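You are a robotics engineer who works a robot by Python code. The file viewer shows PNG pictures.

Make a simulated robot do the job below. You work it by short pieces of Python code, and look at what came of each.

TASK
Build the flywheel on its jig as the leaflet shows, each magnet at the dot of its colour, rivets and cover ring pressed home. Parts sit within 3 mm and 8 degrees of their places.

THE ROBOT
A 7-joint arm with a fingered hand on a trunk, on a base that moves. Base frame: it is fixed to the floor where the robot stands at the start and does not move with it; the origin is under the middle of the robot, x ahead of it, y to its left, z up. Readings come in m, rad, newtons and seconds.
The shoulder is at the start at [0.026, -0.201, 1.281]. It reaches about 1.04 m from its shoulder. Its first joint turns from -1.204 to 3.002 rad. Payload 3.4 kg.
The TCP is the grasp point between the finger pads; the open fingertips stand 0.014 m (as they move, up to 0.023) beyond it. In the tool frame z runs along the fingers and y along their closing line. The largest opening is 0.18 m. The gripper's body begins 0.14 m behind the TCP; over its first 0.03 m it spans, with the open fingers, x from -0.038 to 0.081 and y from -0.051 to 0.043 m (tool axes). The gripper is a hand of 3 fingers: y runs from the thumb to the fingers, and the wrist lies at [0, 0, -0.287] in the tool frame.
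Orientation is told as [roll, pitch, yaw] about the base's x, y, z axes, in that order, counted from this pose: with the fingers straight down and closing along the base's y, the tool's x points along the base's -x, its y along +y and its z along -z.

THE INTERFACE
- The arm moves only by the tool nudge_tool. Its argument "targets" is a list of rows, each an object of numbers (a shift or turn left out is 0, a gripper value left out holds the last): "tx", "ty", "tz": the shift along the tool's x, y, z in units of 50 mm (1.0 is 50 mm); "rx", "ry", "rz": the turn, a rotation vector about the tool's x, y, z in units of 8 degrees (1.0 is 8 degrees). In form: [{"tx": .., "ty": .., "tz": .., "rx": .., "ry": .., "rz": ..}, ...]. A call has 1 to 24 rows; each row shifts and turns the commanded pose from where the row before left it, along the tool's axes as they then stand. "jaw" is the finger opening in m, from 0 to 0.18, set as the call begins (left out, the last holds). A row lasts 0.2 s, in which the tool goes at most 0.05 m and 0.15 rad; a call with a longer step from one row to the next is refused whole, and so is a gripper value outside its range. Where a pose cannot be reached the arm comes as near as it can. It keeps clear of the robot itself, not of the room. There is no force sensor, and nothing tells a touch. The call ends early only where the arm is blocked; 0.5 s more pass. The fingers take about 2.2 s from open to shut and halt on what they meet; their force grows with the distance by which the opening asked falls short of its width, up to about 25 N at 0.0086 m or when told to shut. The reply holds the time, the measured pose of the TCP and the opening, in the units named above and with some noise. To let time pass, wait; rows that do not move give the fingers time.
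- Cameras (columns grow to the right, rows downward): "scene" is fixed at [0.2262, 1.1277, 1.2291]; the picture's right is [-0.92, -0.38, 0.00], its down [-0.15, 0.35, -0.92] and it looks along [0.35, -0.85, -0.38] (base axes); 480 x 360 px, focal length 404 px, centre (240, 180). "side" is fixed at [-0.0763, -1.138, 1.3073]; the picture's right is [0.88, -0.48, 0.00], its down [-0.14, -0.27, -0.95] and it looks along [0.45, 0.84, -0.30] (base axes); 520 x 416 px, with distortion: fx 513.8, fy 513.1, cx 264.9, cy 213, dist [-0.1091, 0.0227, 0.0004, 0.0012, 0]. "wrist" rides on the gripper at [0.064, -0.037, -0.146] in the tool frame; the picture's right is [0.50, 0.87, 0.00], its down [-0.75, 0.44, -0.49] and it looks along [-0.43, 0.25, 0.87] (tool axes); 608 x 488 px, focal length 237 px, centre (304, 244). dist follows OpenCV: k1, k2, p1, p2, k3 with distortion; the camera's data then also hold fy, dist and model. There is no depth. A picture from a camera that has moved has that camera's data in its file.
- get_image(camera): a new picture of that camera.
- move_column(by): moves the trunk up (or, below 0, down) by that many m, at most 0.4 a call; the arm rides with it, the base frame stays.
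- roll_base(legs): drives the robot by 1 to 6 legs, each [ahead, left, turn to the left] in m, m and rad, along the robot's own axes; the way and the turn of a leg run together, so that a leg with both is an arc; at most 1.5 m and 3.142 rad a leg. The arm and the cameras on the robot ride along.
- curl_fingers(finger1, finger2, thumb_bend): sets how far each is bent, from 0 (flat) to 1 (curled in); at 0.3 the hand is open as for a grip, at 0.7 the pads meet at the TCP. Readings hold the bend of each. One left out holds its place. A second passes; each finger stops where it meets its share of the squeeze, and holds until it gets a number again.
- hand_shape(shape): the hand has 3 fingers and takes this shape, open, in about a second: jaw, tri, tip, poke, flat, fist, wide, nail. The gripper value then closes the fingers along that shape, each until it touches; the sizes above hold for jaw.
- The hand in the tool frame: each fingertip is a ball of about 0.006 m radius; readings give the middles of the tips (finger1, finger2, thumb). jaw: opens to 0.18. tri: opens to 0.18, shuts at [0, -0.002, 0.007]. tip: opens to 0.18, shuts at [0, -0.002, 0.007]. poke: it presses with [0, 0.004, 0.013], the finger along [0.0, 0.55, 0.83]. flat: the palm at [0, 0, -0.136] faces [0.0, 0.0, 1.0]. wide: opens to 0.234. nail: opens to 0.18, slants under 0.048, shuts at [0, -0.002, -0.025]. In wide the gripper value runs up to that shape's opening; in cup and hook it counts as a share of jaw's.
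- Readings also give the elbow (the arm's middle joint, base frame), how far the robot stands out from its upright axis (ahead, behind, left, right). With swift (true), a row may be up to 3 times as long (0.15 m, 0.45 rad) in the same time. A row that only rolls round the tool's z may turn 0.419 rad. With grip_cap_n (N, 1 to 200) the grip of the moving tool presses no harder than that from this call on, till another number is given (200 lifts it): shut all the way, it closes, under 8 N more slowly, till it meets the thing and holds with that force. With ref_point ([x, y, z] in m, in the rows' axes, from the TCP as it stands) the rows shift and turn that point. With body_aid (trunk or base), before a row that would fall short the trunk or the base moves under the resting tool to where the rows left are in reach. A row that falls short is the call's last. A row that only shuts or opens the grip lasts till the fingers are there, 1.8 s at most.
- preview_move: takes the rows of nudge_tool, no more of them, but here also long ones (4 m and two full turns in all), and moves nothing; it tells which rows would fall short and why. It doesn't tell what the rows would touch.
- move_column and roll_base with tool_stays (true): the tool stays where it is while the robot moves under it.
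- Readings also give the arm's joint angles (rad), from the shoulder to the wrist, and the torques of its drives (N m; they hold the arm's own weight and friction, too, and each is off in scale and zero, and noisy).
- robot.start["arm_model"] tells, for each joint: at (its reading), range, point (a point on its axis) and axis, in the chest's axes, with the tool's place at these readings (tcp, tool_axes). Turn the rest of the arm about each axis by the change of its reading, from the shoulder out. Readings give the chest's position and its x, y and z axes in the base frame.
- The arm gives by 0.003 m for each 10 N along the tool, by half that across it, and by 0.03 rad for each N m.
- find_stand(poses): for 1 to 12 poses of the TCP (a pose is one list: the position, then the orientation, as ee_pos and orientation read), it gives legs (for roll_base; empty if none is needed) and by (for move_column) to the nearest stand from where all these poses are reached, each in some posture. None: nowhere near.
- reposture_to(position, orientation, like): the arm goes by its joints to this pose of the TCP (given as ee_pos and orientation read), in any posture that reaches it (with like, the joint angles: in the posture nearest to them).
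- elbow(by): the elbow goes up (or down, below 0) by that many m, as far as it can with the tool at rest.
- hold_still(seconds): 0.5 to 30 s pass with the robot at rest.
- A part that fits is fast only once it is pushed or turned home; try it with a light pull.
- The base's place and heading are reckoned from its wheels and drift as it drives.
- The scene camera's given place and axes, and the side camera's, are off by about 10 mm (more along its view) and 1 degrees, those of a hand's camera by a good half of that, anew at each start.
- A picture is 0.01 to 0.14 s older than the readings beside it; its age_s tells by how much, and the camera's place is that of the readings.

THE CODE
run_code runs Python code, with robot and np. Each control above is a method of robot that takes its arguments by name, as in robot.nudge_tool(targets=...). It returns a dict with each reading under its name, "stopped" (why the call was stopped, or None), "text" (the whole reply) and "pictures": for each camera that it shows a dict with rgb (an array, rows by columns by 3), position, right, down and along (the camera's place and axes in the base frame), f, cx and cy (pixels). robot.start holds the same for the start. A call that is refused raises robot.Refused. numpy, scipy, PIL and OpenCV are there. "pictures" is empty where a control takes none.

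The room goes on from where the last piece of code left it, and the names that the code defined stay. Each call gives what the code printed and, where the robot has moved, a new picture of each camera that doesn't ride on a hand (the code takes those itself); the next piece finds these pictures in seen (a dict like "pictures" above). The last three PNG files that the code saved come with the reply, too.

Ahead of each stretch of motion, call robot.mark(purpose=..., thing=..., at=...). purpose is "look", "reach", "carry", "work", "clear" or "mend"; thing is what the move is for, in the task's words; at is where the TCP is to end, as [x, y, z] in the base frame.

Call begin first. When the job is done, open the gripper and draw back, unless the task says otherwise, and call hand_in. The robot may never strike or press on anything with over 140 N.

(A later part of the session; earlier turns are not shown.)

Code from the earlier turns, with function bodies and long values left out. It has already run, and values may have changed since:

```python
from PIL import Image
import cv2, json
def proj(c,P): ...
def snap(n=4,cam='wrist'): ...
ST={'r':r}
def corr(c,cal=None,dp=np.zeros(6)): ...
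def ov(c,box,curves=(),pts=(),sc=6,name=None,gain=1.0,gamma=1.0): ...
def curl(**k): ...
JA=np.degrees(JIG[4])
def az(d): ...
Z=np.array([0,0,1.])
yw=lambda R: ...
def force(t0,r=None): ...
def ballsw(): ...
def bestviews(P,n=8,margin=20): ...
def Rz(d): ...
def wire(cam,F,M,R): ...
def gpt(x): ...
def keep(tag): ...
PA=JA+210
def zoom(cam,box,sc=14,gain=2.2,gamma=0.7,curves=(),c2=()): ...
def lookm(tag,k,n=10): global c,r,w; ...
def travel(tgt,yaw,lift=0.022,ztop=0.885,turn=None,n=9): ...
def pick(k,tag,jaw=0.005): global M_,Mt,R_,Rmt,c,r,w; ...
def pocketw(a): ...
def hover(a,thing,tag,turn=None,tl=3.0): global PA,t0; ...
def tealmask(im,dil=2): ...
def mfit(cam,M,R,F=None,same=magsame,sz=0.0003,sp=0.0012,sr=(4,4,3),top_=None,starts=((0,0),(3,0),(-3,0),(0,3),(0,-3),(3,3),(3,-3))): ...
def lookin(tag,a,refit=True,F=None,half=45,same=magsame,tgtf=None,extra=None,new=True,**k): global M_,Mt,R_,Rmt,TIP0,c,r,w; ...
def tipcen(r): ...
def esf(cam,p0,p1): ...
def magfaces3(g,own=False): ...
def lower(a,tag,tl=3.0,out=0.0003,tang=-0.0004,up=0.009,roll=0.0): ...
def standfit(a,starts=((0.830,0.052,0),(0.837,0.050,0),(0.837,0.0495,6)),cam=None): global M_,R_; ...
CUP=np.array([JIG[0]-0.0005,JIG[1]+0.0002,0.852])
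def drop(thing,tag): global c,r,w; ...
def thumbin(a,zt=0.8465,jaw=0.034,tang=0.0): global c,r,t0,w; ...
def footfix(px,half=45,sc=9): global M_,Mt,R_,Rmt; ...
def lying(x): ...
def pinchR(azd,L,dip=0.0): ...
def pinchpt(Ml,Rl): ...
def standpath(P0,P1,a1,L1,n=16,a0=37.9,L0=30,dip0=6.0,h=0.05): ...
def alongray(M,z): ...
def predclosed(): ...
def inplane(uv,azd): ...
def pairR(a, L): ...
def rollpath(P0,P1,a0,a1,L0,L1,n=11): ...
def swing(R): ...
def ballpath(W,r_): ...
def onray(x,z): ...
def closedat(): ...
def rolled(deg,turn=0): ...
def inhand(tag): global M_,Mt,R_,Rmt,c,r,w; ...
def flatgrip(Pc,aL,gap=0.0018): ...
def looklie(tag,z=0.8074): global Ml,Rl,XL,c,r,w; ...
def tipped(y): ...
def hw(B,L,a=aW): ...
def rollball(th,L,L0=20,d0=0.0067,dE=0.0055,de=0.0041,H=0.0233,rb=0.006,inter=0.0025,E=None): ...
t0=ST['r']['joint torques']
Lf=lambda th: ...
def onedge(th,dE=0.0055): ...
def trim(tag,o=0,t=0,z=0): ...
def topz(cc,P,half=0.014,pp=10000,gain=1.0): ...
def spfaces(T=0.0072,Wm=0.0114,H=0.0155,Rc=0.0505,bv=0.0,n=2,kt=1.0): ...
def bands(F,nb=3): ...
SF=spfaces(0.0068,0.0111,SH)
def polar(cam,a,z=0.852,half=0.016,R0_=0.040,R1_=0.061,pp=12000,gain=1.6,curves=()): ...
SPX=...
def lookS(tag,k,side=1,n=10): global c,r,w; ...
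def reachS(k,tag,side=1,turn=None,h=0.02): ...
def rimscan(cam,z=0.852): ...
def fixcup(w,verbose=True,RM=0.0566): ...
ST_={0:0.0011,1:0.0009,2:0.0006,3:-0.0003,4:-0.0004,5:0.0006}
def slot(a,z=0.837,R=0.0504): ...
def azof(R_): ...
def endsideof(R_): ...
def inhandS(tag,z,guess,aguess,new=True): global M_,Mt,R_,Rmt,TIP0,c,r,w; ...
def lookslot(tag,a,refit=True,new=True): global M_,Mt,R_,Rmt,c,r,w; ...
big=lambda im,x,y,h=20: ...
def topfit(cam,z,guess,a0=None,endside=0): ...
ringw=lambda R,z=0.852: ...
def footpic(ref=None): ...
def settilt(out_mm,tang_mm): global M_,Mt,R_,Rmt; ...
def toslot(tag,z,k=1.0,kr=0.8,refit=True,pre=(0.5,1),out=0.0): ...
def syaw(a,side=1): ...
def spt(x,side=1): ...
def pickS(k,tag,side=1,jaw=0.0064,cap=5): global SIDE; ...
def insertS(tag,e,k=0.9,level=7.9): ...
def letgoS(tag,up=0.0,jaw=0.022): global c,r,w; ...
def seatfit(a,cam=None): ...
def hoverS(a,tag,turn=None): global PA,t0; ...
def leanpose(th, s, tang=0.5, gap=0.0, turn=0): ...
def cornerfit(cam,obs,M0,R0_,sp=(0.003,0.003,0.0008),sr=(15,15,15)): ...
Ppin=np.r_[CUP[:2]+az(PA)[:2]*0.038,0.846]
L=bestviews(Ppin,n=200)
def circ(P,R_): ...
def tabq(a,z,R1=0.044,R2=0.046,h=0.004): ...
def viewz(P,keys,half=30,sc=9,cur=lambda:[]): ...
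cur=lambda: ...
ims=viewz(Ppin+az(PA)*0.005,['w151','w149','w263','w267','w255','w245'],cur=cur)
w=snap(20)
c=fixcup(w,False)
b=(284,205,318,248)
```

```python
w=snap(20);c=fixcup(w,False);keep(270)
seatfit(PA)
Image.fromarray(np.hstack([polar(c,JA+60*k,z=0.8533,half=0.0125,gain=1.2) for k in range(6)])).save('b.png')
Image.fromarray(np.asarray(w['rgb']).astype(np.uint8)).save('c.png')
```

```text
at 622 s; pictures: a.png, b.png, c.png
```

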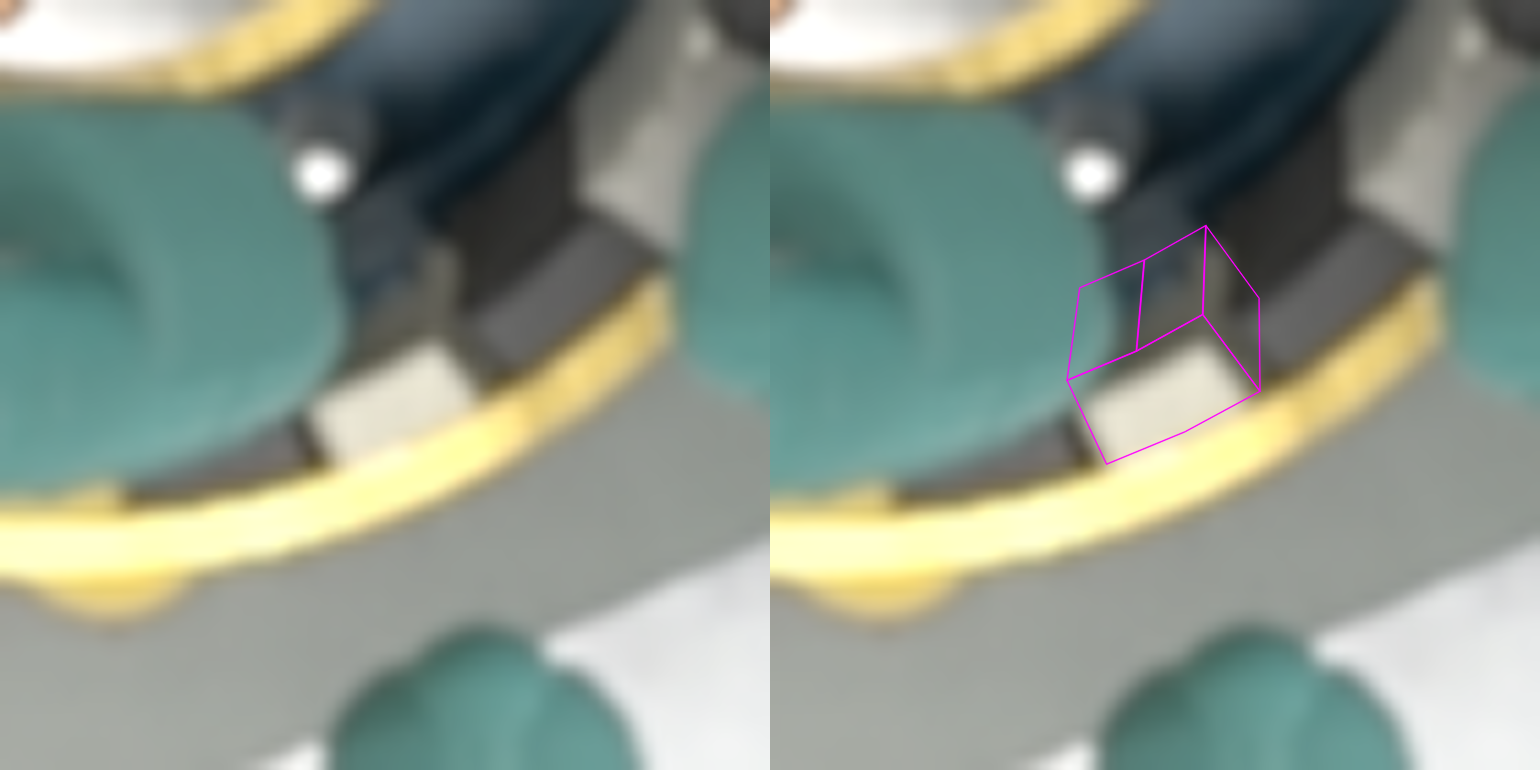

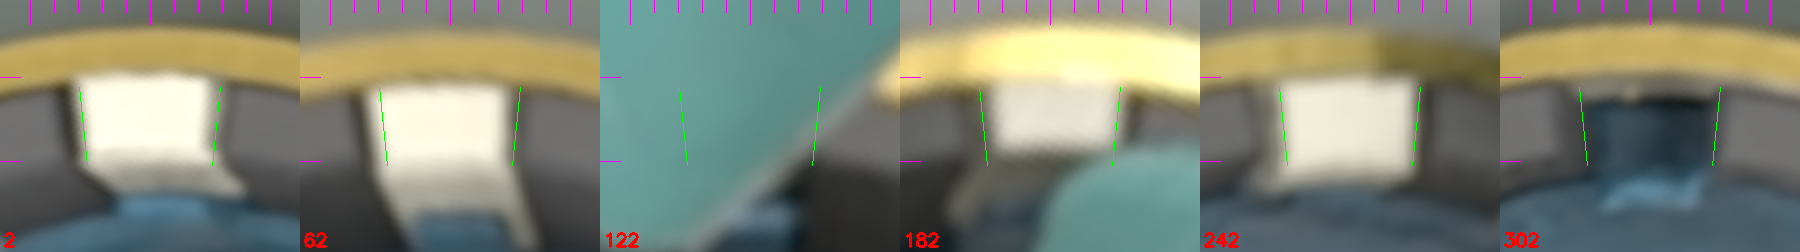

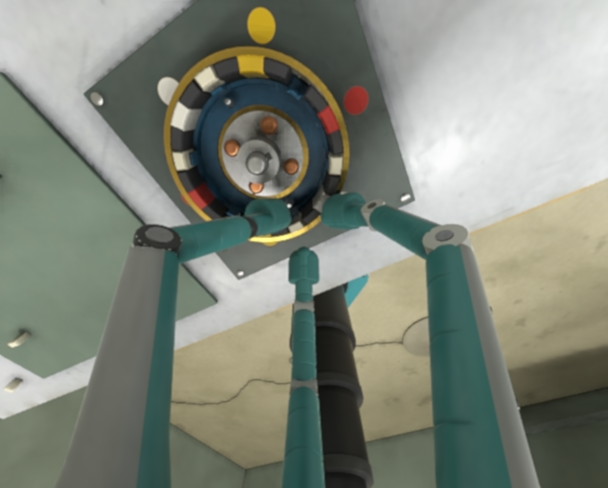

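```python
x=SPX['A'];print(x,syaw(x[3],-1),yw(ST['R']))
out=reachS('A',271,side=-1,turn=-10)
```

```text
[0.4988, 0.4955, 0.806, -5.6] 114.4 124.63353685556214
16 rows leaf 0.297 low 0.985
t 625.5 pos [0.4977 0.493  0.8456] err mm [-0.7  2.   0.1] rot err deg [ 0.26 -0.01  0.13] w 0.0217 q [ 1.52  0.58 -1.91  1.72 -1.69  1.21  1.44] stopped None
A [ 0.4987  0.4961  0.806  -5.527 ] rms 3.0 tcp-grip (out,tang,up) [-0.4  1.7 20. ] yaw err 0.0 balls [[-0.5, -20.1, 32.1], [-15.6, 6.2, 31.6], [14.9, 6.1, 33.0]]
at 625 s; pictures: scene, side, a.png
```

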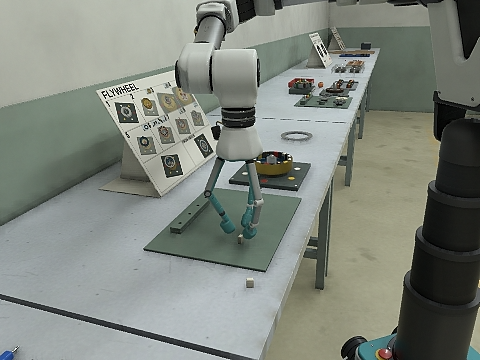

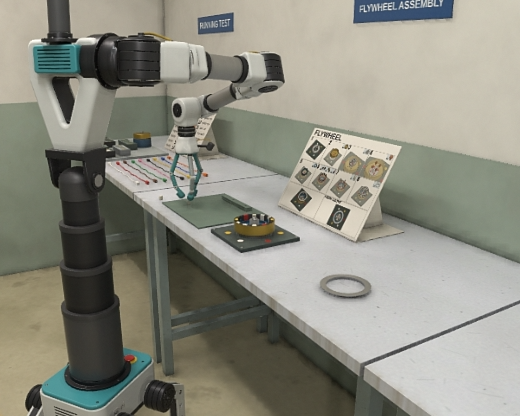

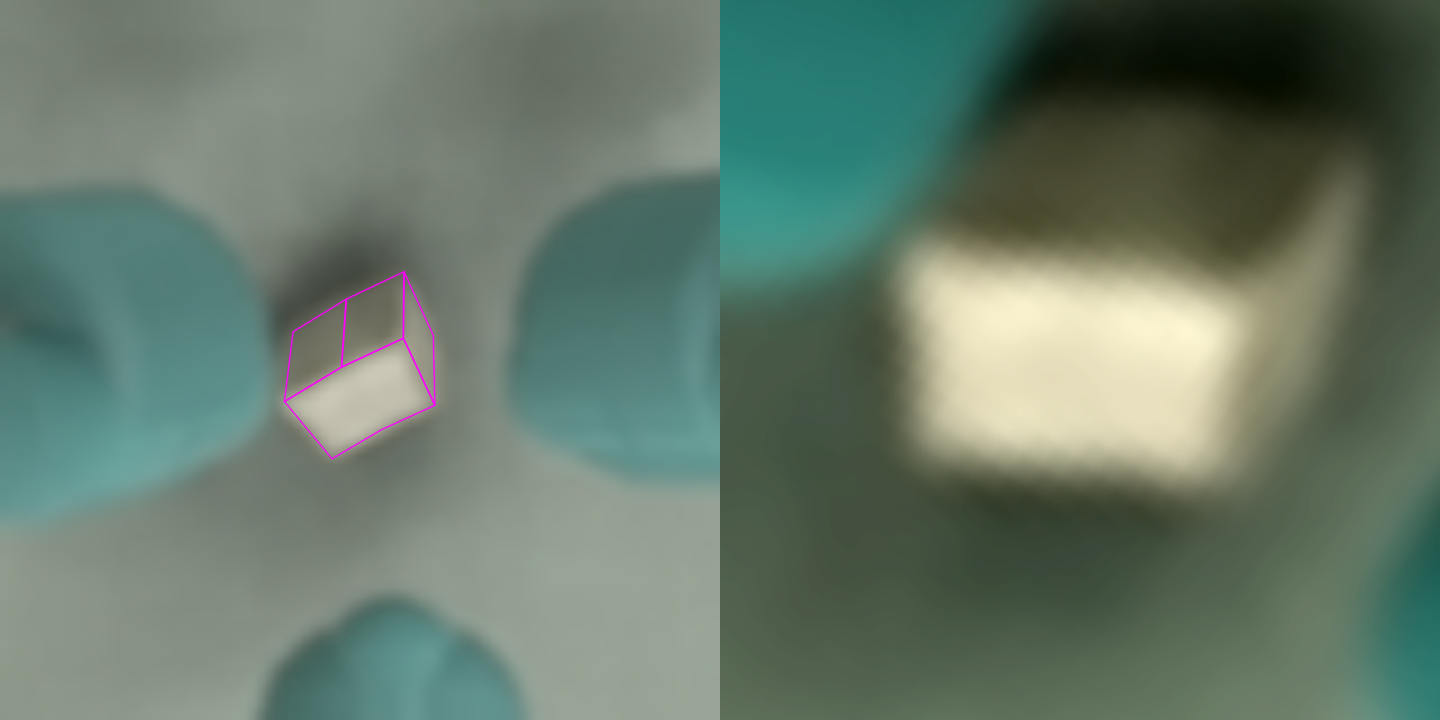

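```python
pickS('A',272,side=-1)
```

```text
A [ 0.4983  0.4963  0.806  -6.5007] rms 3.6 tcp-grip (out,tang,up) [ 0.5 -0.7 -0.7] yaw err 1.0 balls [[0.7, -22.4, 11.5], [-14.9, 3.6, 11.0], [15.6, 4.0, 12.2]]
t 628.9 pos [0.4971 0.4905 0.825 ] err mm [-1.5  1.2 -0.2] rot err deg [0.23 0.04 0.06] w 0.006 q [ 1.49  0.57 -1.92  1.7  -1.71  1.19  1.43] stopped None
tips [[0.0064, 0.0025, 0.0063], [-0.0086, 0.0043, 0.0074], [-0.0002, -0.0103, 0.008]] [0.7, 0.68, 0.69]
in hand [-0.0045 -0.0018  0.0191] yaw-a 121.3 [5.3 9.4] [[2.0, -11.6, 12.7], [-7.4, 0.3, 11.7], [9.5, 0.7, 11.0]]
at 629 s; pictures: scene, side, a.png
```

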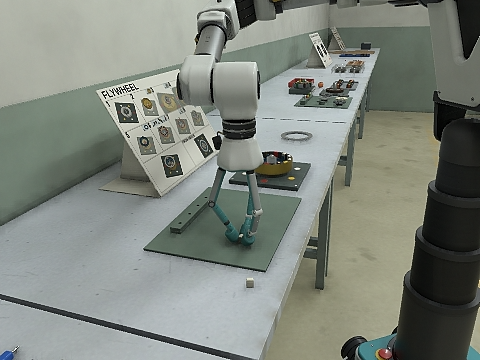

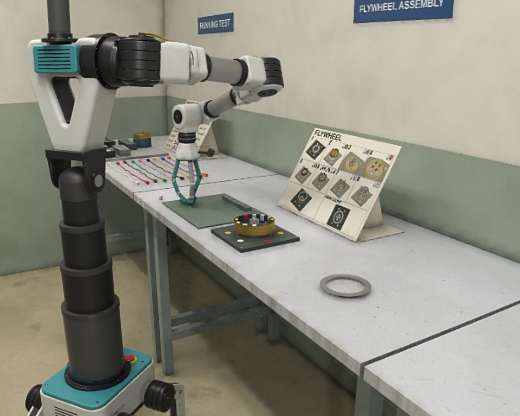

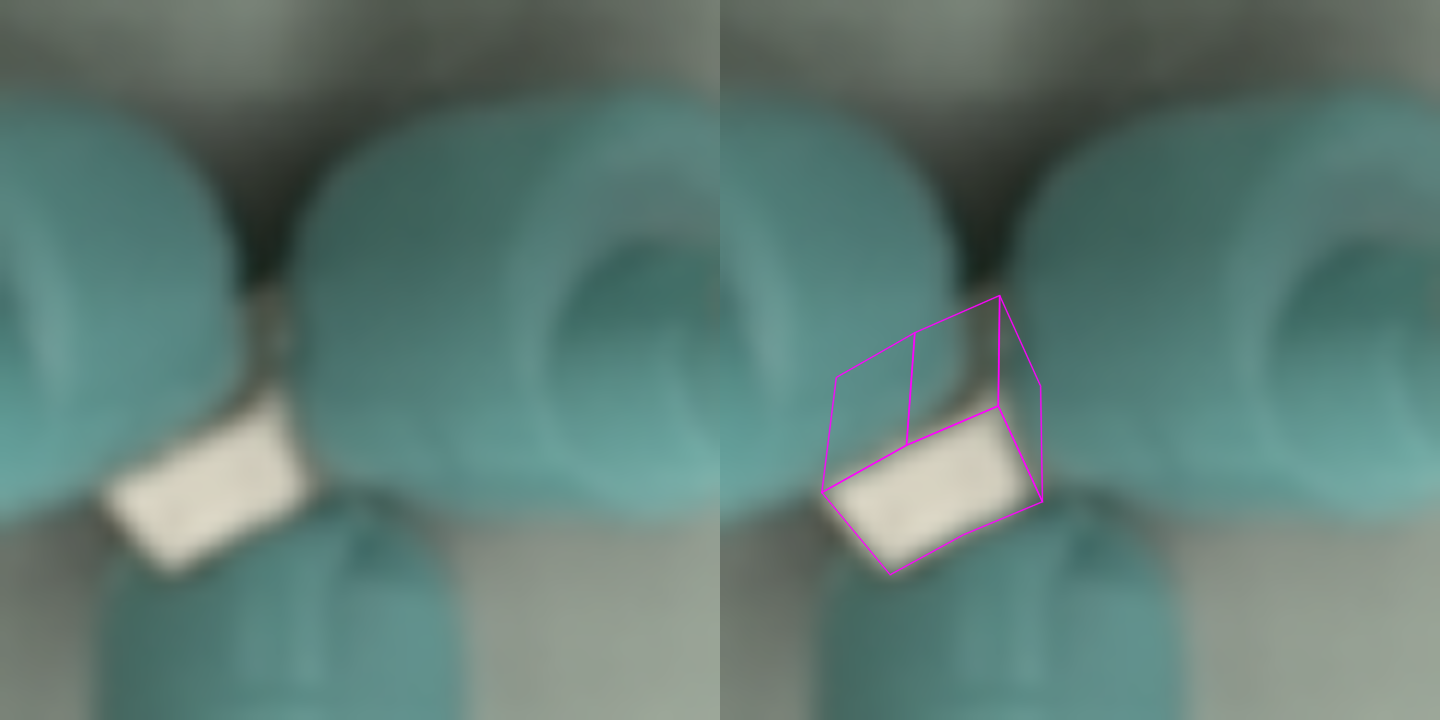

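```python
cref=c; e,rv=hoverS(JA+300,274,turn=-52); footpic(cref)
```

```text
17 rows, yaw 64 leaf 0.278 low 0.970
t 633.7 pos [0.5798 0.0666 0.8773] err mm [-0.4  0.4  0.2] rot err deg [-0.18 -0.23  0.1 ] w 0.0065 q [ 1.69  1.87 -2.02  2.13 -1.8   1.29  1.46] stopped None
moved in hand [-0.1  0.1  0. ] 2.1 [5.5 9.8]
foot (out,tang,up) [ 0.6  1.1 20. ] turn [-0.1 -0.5  2.3] balls over rim [16.6 16.6 17.1] F [0. 0. 0.] [[0.0069, 0.0046, 0.0074], [-0.0086, 0.0043, 0.0074], [-0.0001, -0.01, 0.007]]
at 634 s; pictures: scene, side, b.png, a.png
```

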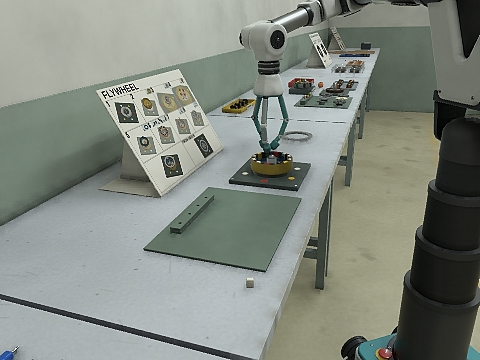

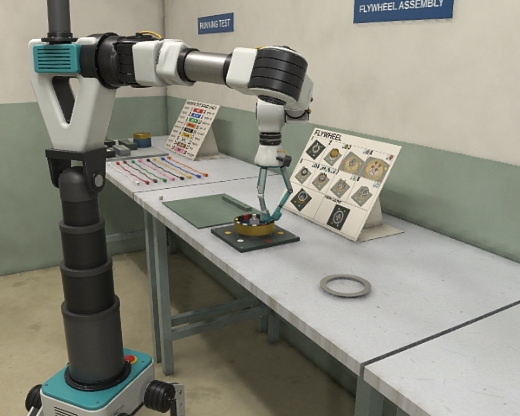

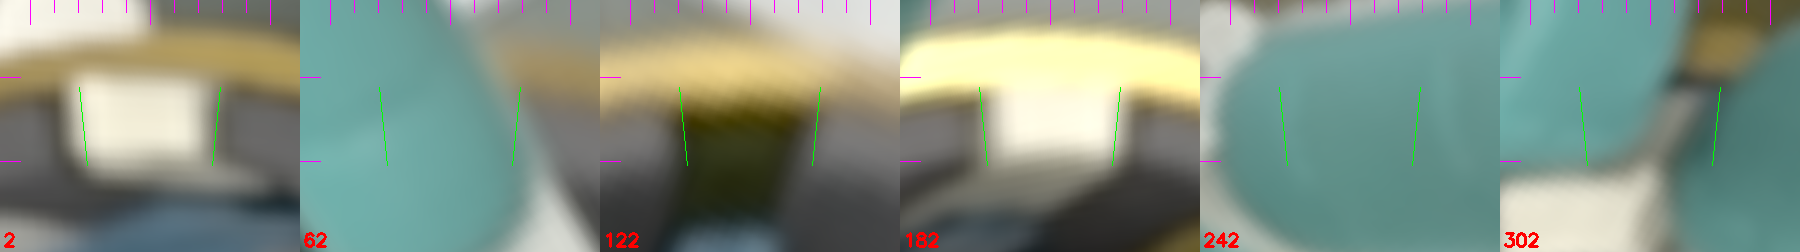

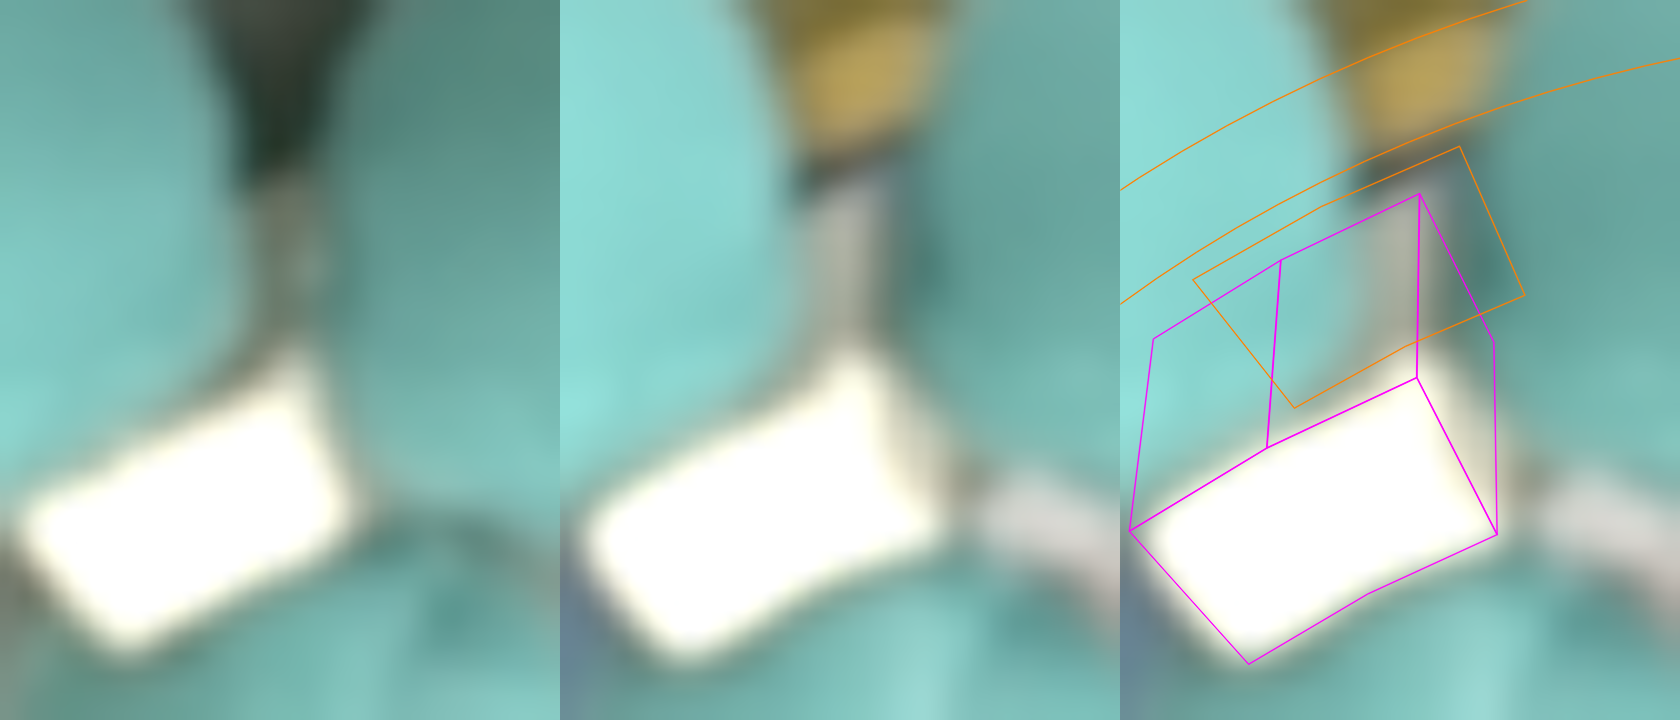

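```python
e,rv=toslot(275,0.8548); footpic(cref)
```

```text
moved in hand [ 0. -0.  0.] -0.6 [5.6 9.7]
foot (out,tang,up) [-0.6  0.5 18.7] turn [-0.1  0.1 -0.3] balls over rim [15.4 15.4 15.8] F [0.1 0.1 1. ] [[0.0069, 0.0046, 0.0074], [-0.0086, 0.0043, 0.0074], [-0.0001, -0.01, 0.007]]
at 634 s; pictures: scene, side, a.png
```

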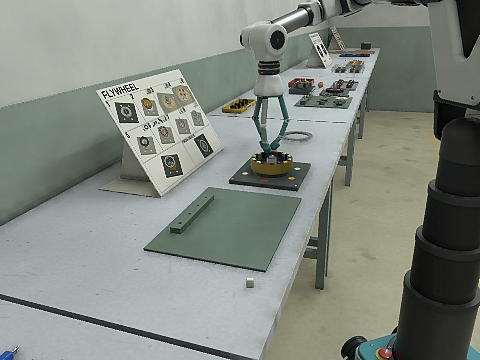

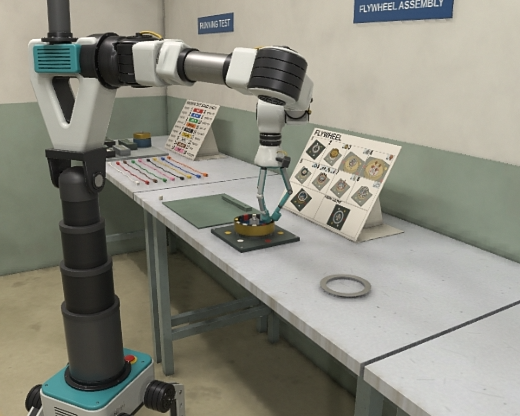

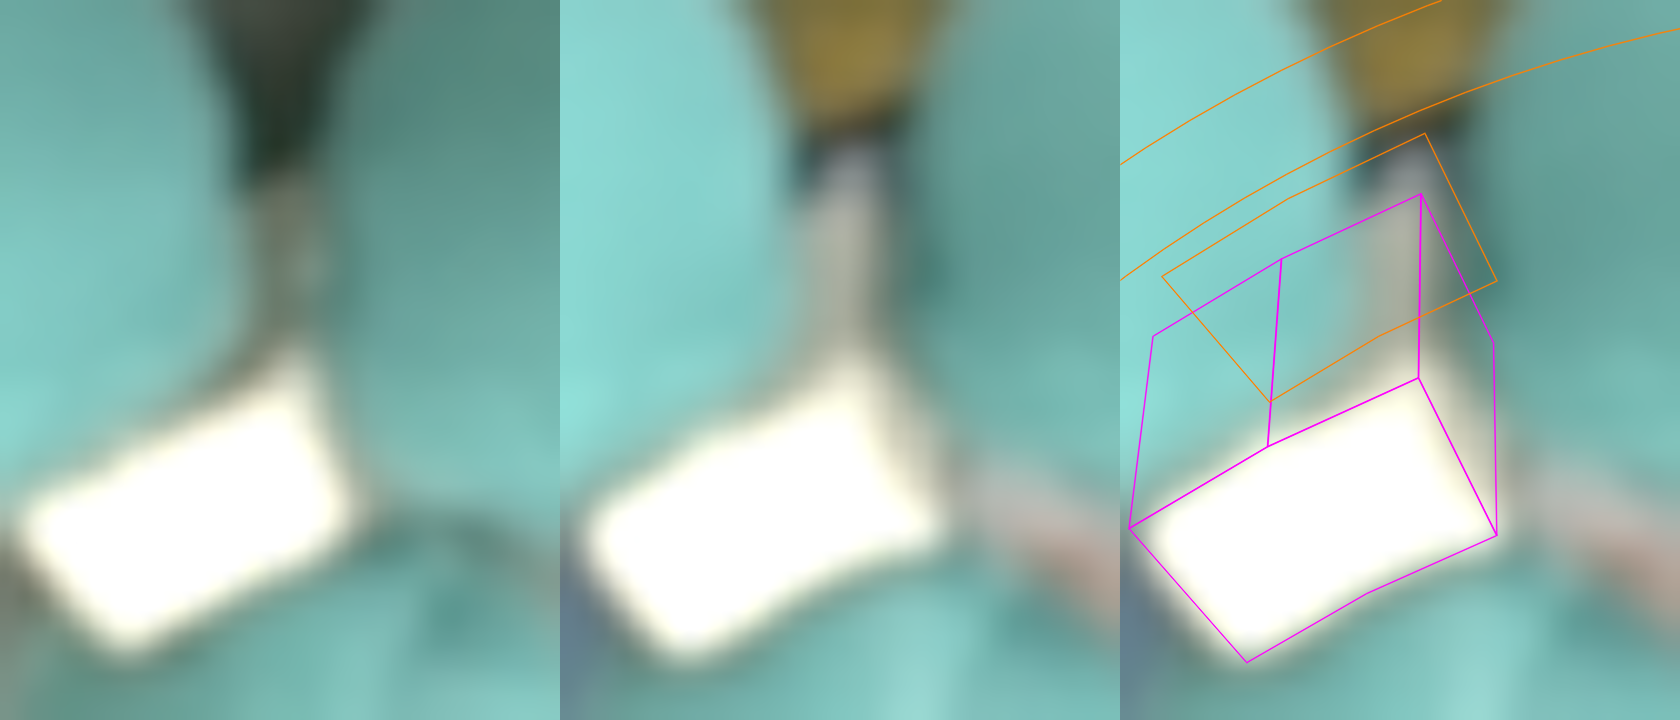

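```python
e,rv=insertS(276,e,k=1.0);footpic(cref)
```

```text
foot (out,tang,up) [-0.  -0.8 11.2] turn [-0.1  0.1 -0.4] balls over rim [7.9 7.9 8.2] F [-0.3  0.2  0.7] [[0.0069, 0.0046, 0.0074], [-0.0086, 0.0043, 0.0074], [-0.0001, -0.01, 0.007]]
at 635 s; pictures: scene, side, a.png
```

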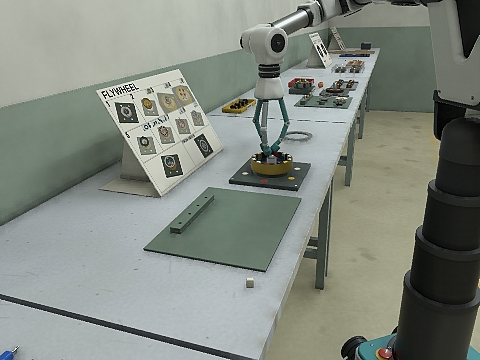

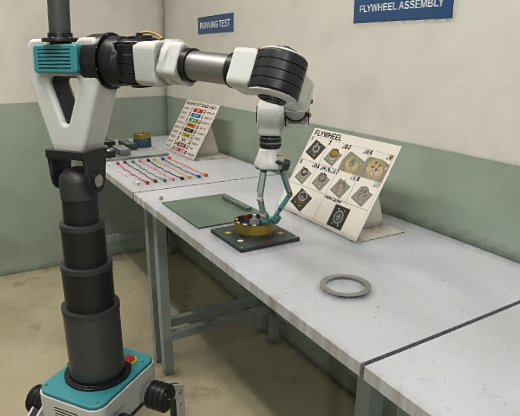

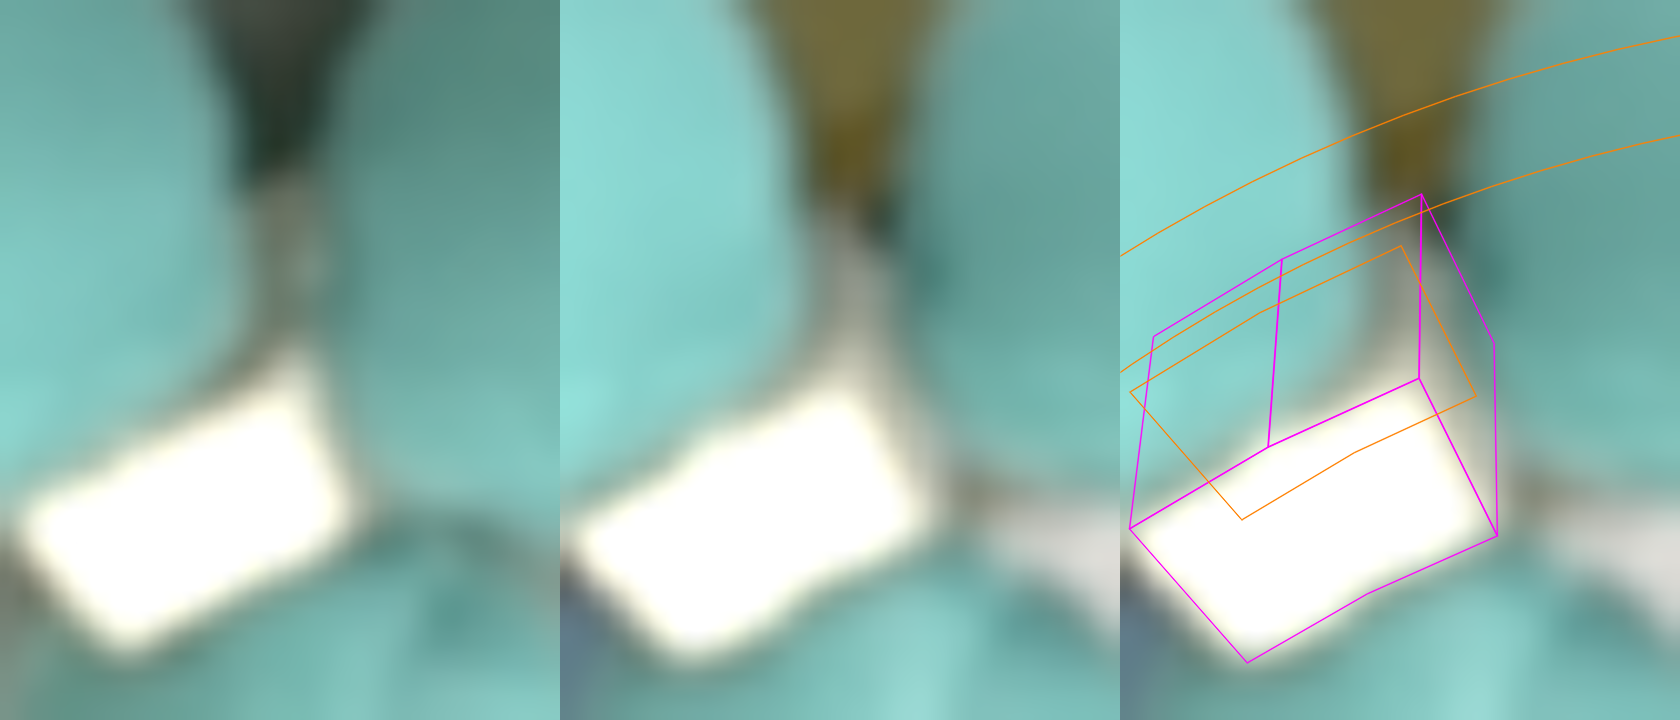

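```python
letgoS(277)
Image.fromarray(np.hstack([polar(c,JA+60*k,z=0.8533,half=0.0125,gain=1.2) for k in range(6)])).save('b.png')
```

```text
t 636.6 pos [0.5782 0.0645 0.8684] err mm [-0.6 -0.8  1. ] rot err deg [-0.04 -0.23  0.  ] w 0.0222 q [ 1.68  1.87 -2.04  2.13 -1.81  1.26  1.49] stopped None
tips [[0.016, 0.0095, 0.0067], [-0.0155, 0.0093, 0.0078], [-0.0009, -0.0183, 0.0075]] [0.65, 0.65, 0.65]
[-0.3  0.3  0.5] [8.8 7.8 7.9]
at 637 s; pictures: scene, side, a.png, b.png
```

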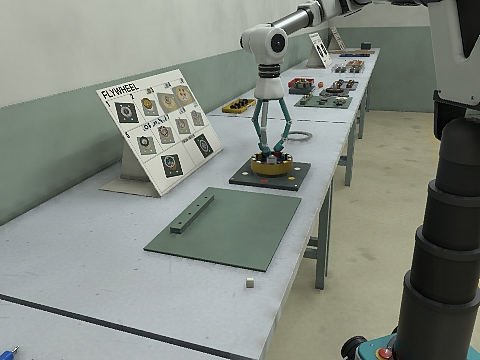

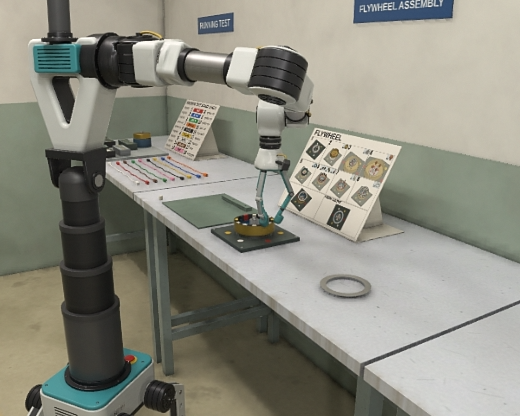

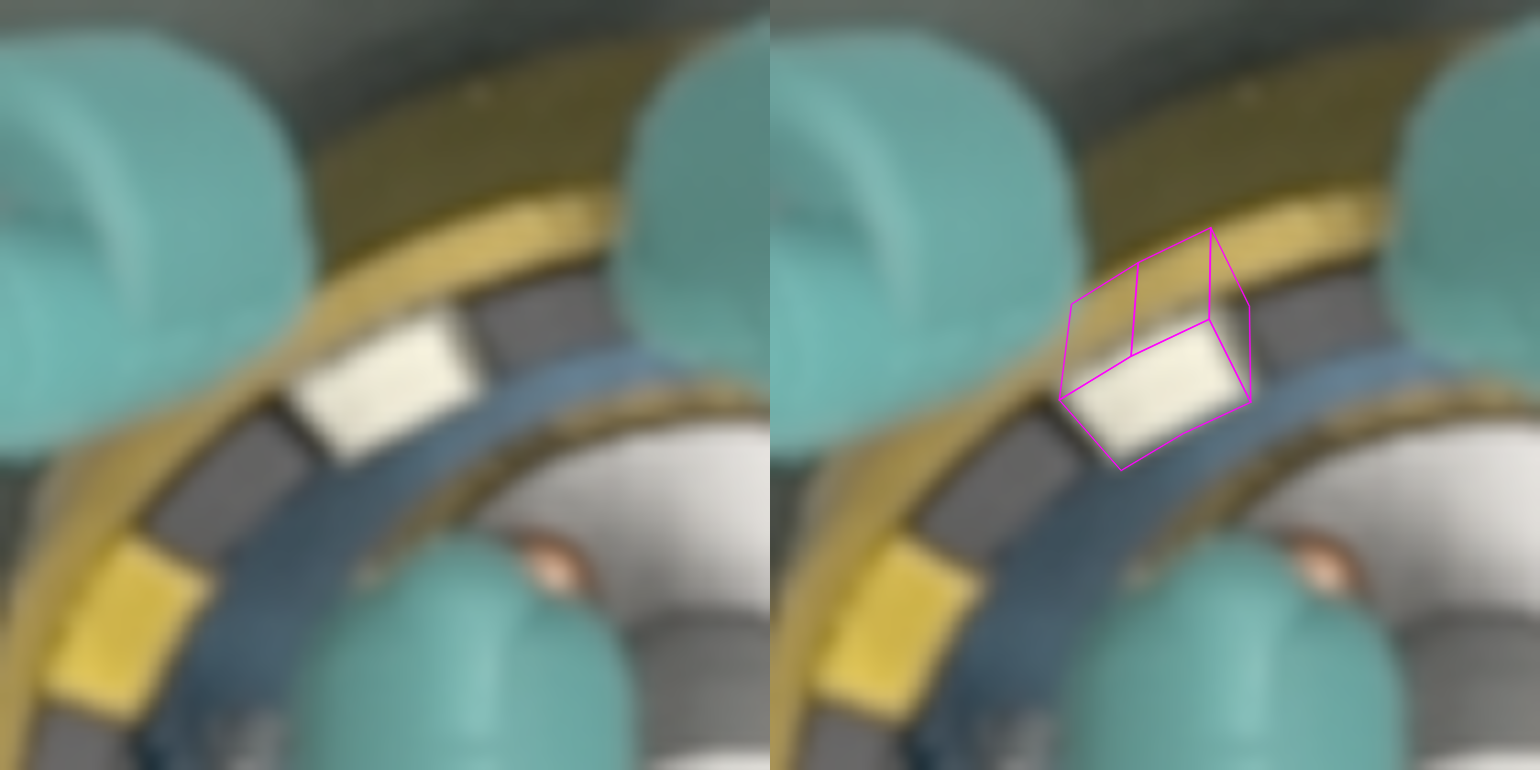

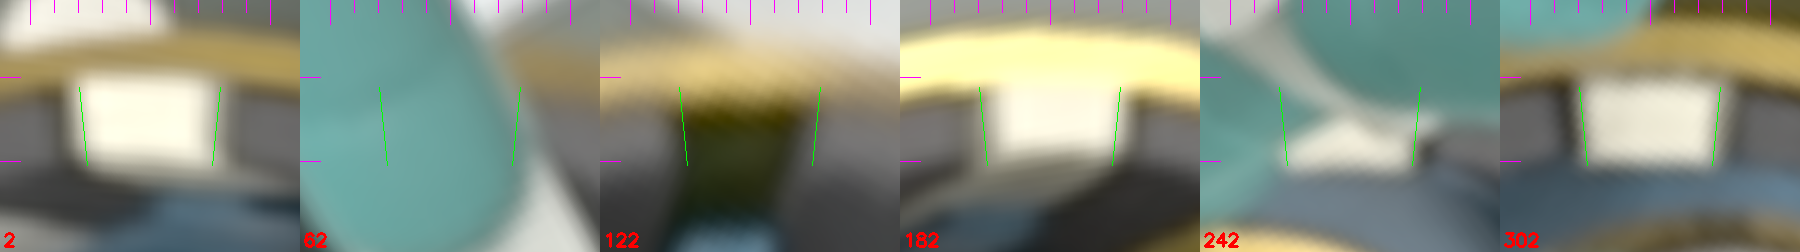

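```python
print(ST_, SPX['B'], syaw(SPX['B'][3],1))
out=reachS('B',278,side=1,turn=-5)
```

```text
{0: 0.0008, 1: 0.0009, 2: 0.0005, 3: 0.0, 4: -0.0004, 5: 0.0003} [0.4364, 0.6137, 0.8005, 117.0] 417.0
19 rows leaf 0.286 low 0.980
t 641.7 pos [0.4326 0.6115 0.8413] err mm [ 0.2 -0.2  1.3] rot err deg [-0.2  -0.21  0.07] w 0.0215 q [ 1.48  0.24 -1.85  1.44 -1.64  1.26  2.49] stopped None
B [  0.4358   0.6138   0.8005 112.2253] rms 3.7 tcp-grip (out,tang,up) [ 0.1 -0.2 21.4] yaw err 4.7 balls [[-1.2, 22.8, 34.2], [16.6, -3.2, 33.1], [-14.4, -6.9, 33.5]]
at 642 s; pictures: scene, side, a.png
```

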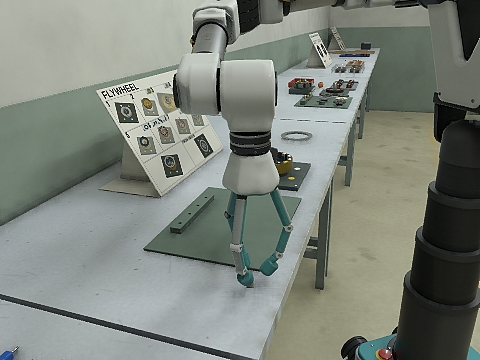

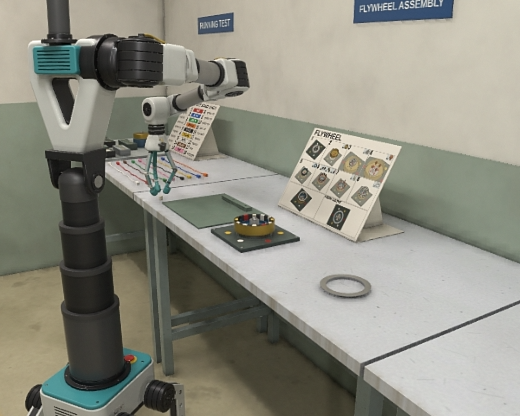

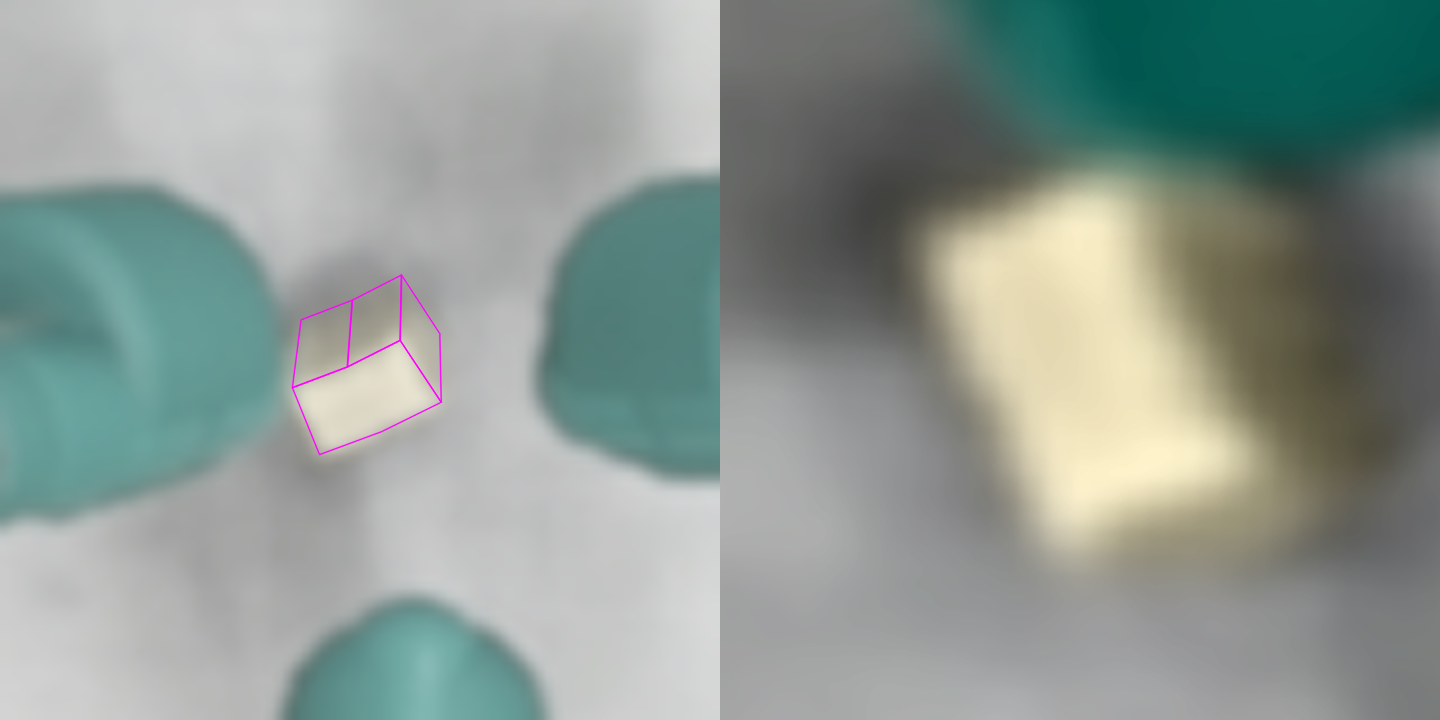

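```python
SPX['B']=np.array(SPX['B'],float);SPX['B'][3]=114.0
pickS('B',279,side=1)
```

```text
B [  0.4352   0.6136   0.8005 113.7058] rms 3.8 tcp-grip (out,tang,up) [-0.2  0.2 -1.3] yaw err 0.3 balls [[-0.1, 23.3, 11.5], [15.7, -4.0, 10.4], [-15.5, -5.3, 10.7]]
t 644.0 pos [0.431  0.6111 0.8194] err mm [-1.3 -0.2  0.4] rot err deg [-0.08 -0.01  0.03] w 0.008 q [ 1.46  0.22 -1.88  1.41 -1.65  1.22  2.54] stopped None
tips [[0.0066, 0.0041, 0.0059], [-0.0066, 0.0052, 0.0079], [0.0, -0.009, 0.0074]] [0.7, 0.69, 0.68]
in hand [-0.004  -0.0015  0.0182] yaw-a 298.2 [ 5.4 10.1] [[-0.1, 12.0, 12.3], [7.1, 0.9, 10.3], [-8.5, -0.0, 10.8]]
at 644 s; pictures: scene, side, a.png
```

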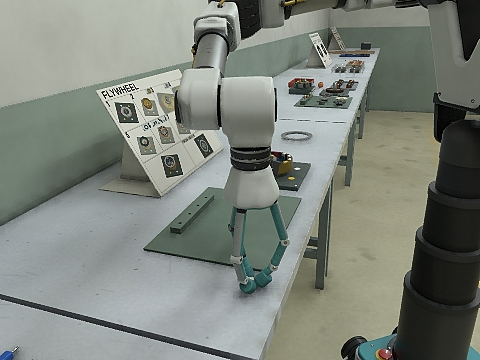

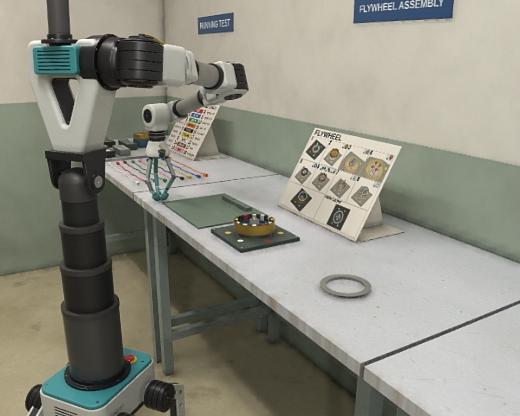

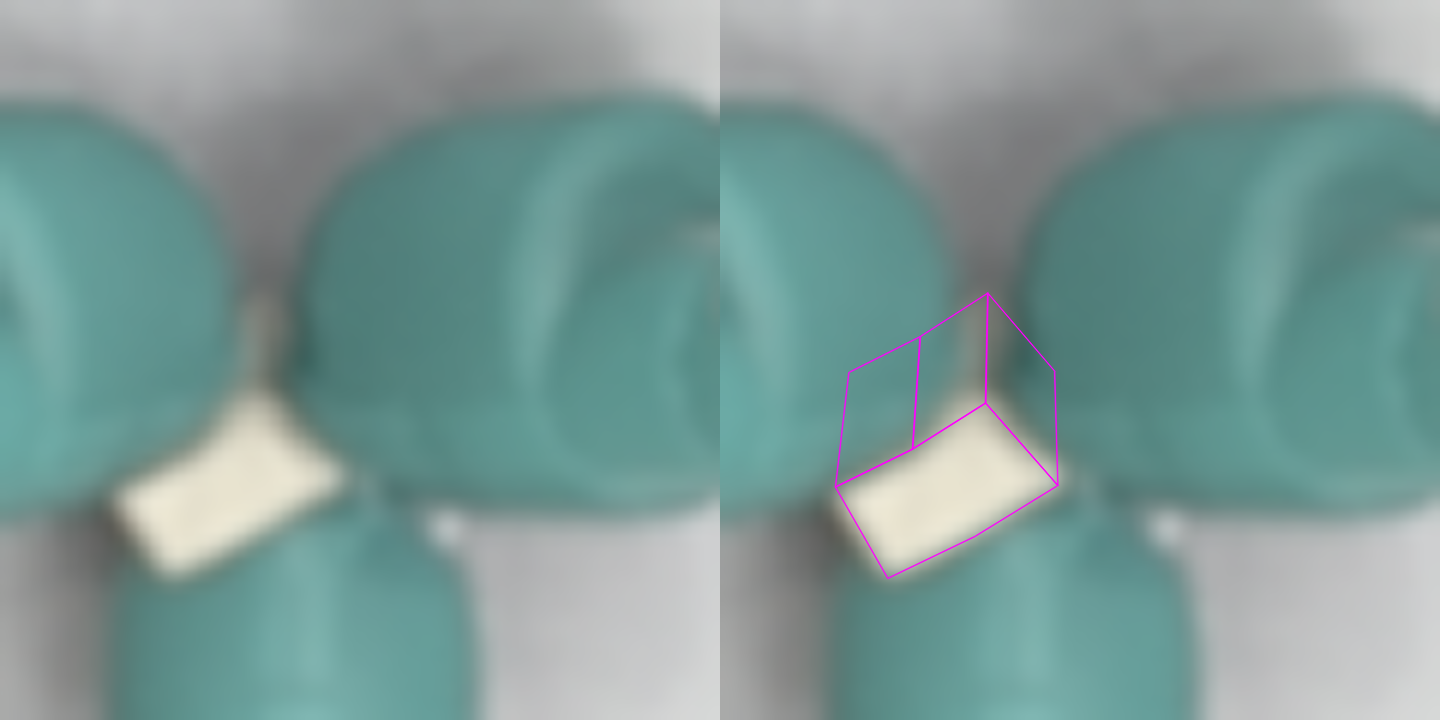

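```python
cref=c; e,rv=hoverS(JA+120,281,turn=5); footpic(cref)
```

```text
18 rows, yaw 60 leaf 0.325 low 0.964
t 648.0 pos [0.5259 0.1522 0.8761] err mm [-0.4  0.2 -0.3] rot err deg [ 0.13 -0.01 -0.03] w 0.0055 q [ 1.61  1.63 -1.99  2.29 -1.85  1.28  1.91] stopped None
moved in hand [-0.2 -0.3  0. ] -0.2 [5.6 9.8]
foot (out,tang,up) [-0.  -1.6 20.5] turn [ 0.2 -0.3 -0.5] balls over rim [17.4 16.3 16.4] F [0. 0. 0.] [[0.0073, 0.0034, 0.0063], [-0.0079, 0.0051, 0.0074], [-0.0006, -0.0099, 0.0072]]
at 648 s; pictures: scene, side, b.png, a.png
```

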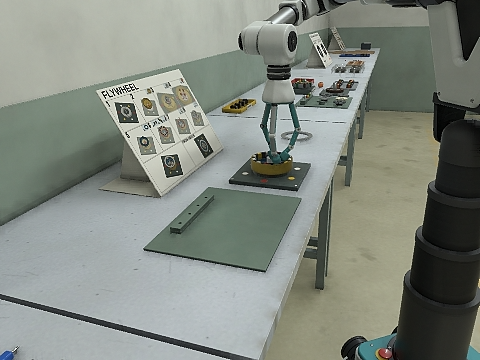

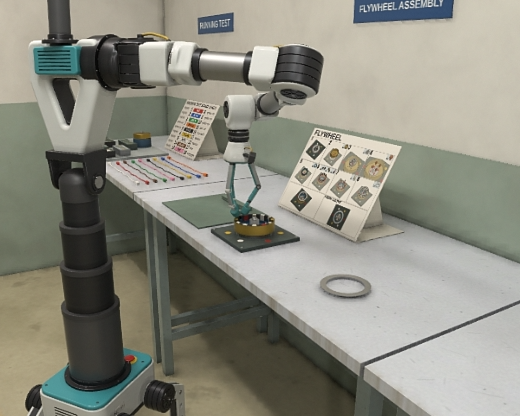

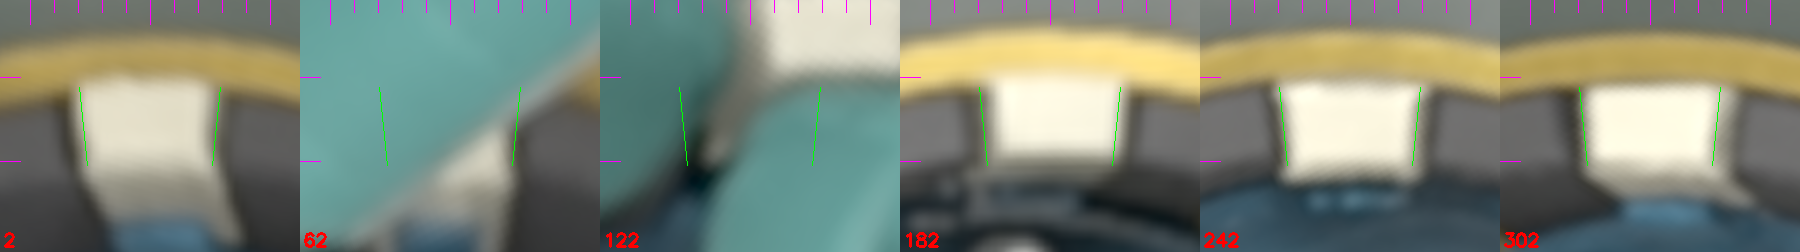

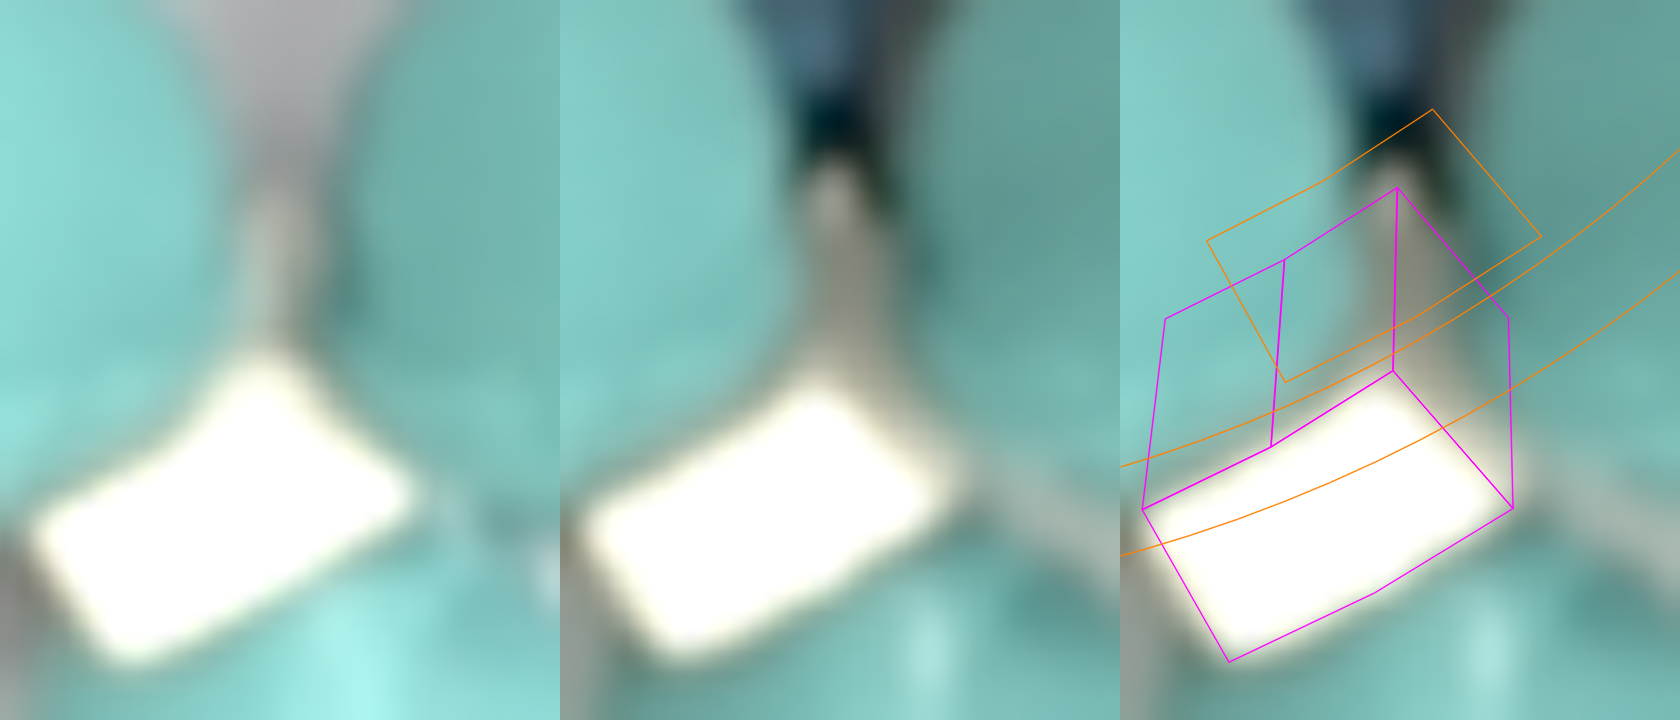

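```python
e,rv=toslot(282,0.8548,out=0.0004); footpic(cref)
```

```text
moved in hand [ 0. -0. -0.] 2.4 [5.6 9.8]
foot (out,tang,up) [ 0.6 -0.3 18. ] turn [-0.  -0.2  2.4] balls over rim [14.9 13.8 13.9] F [-0.2  0.4 -0.4] [[0.0073, 0.0034, 0.0063], [-0.0079, 0.0051, 0.0074], [-0.0006, -0.0099, 0.0072]]
at 649 s; pictures: scene, side, a.png
```

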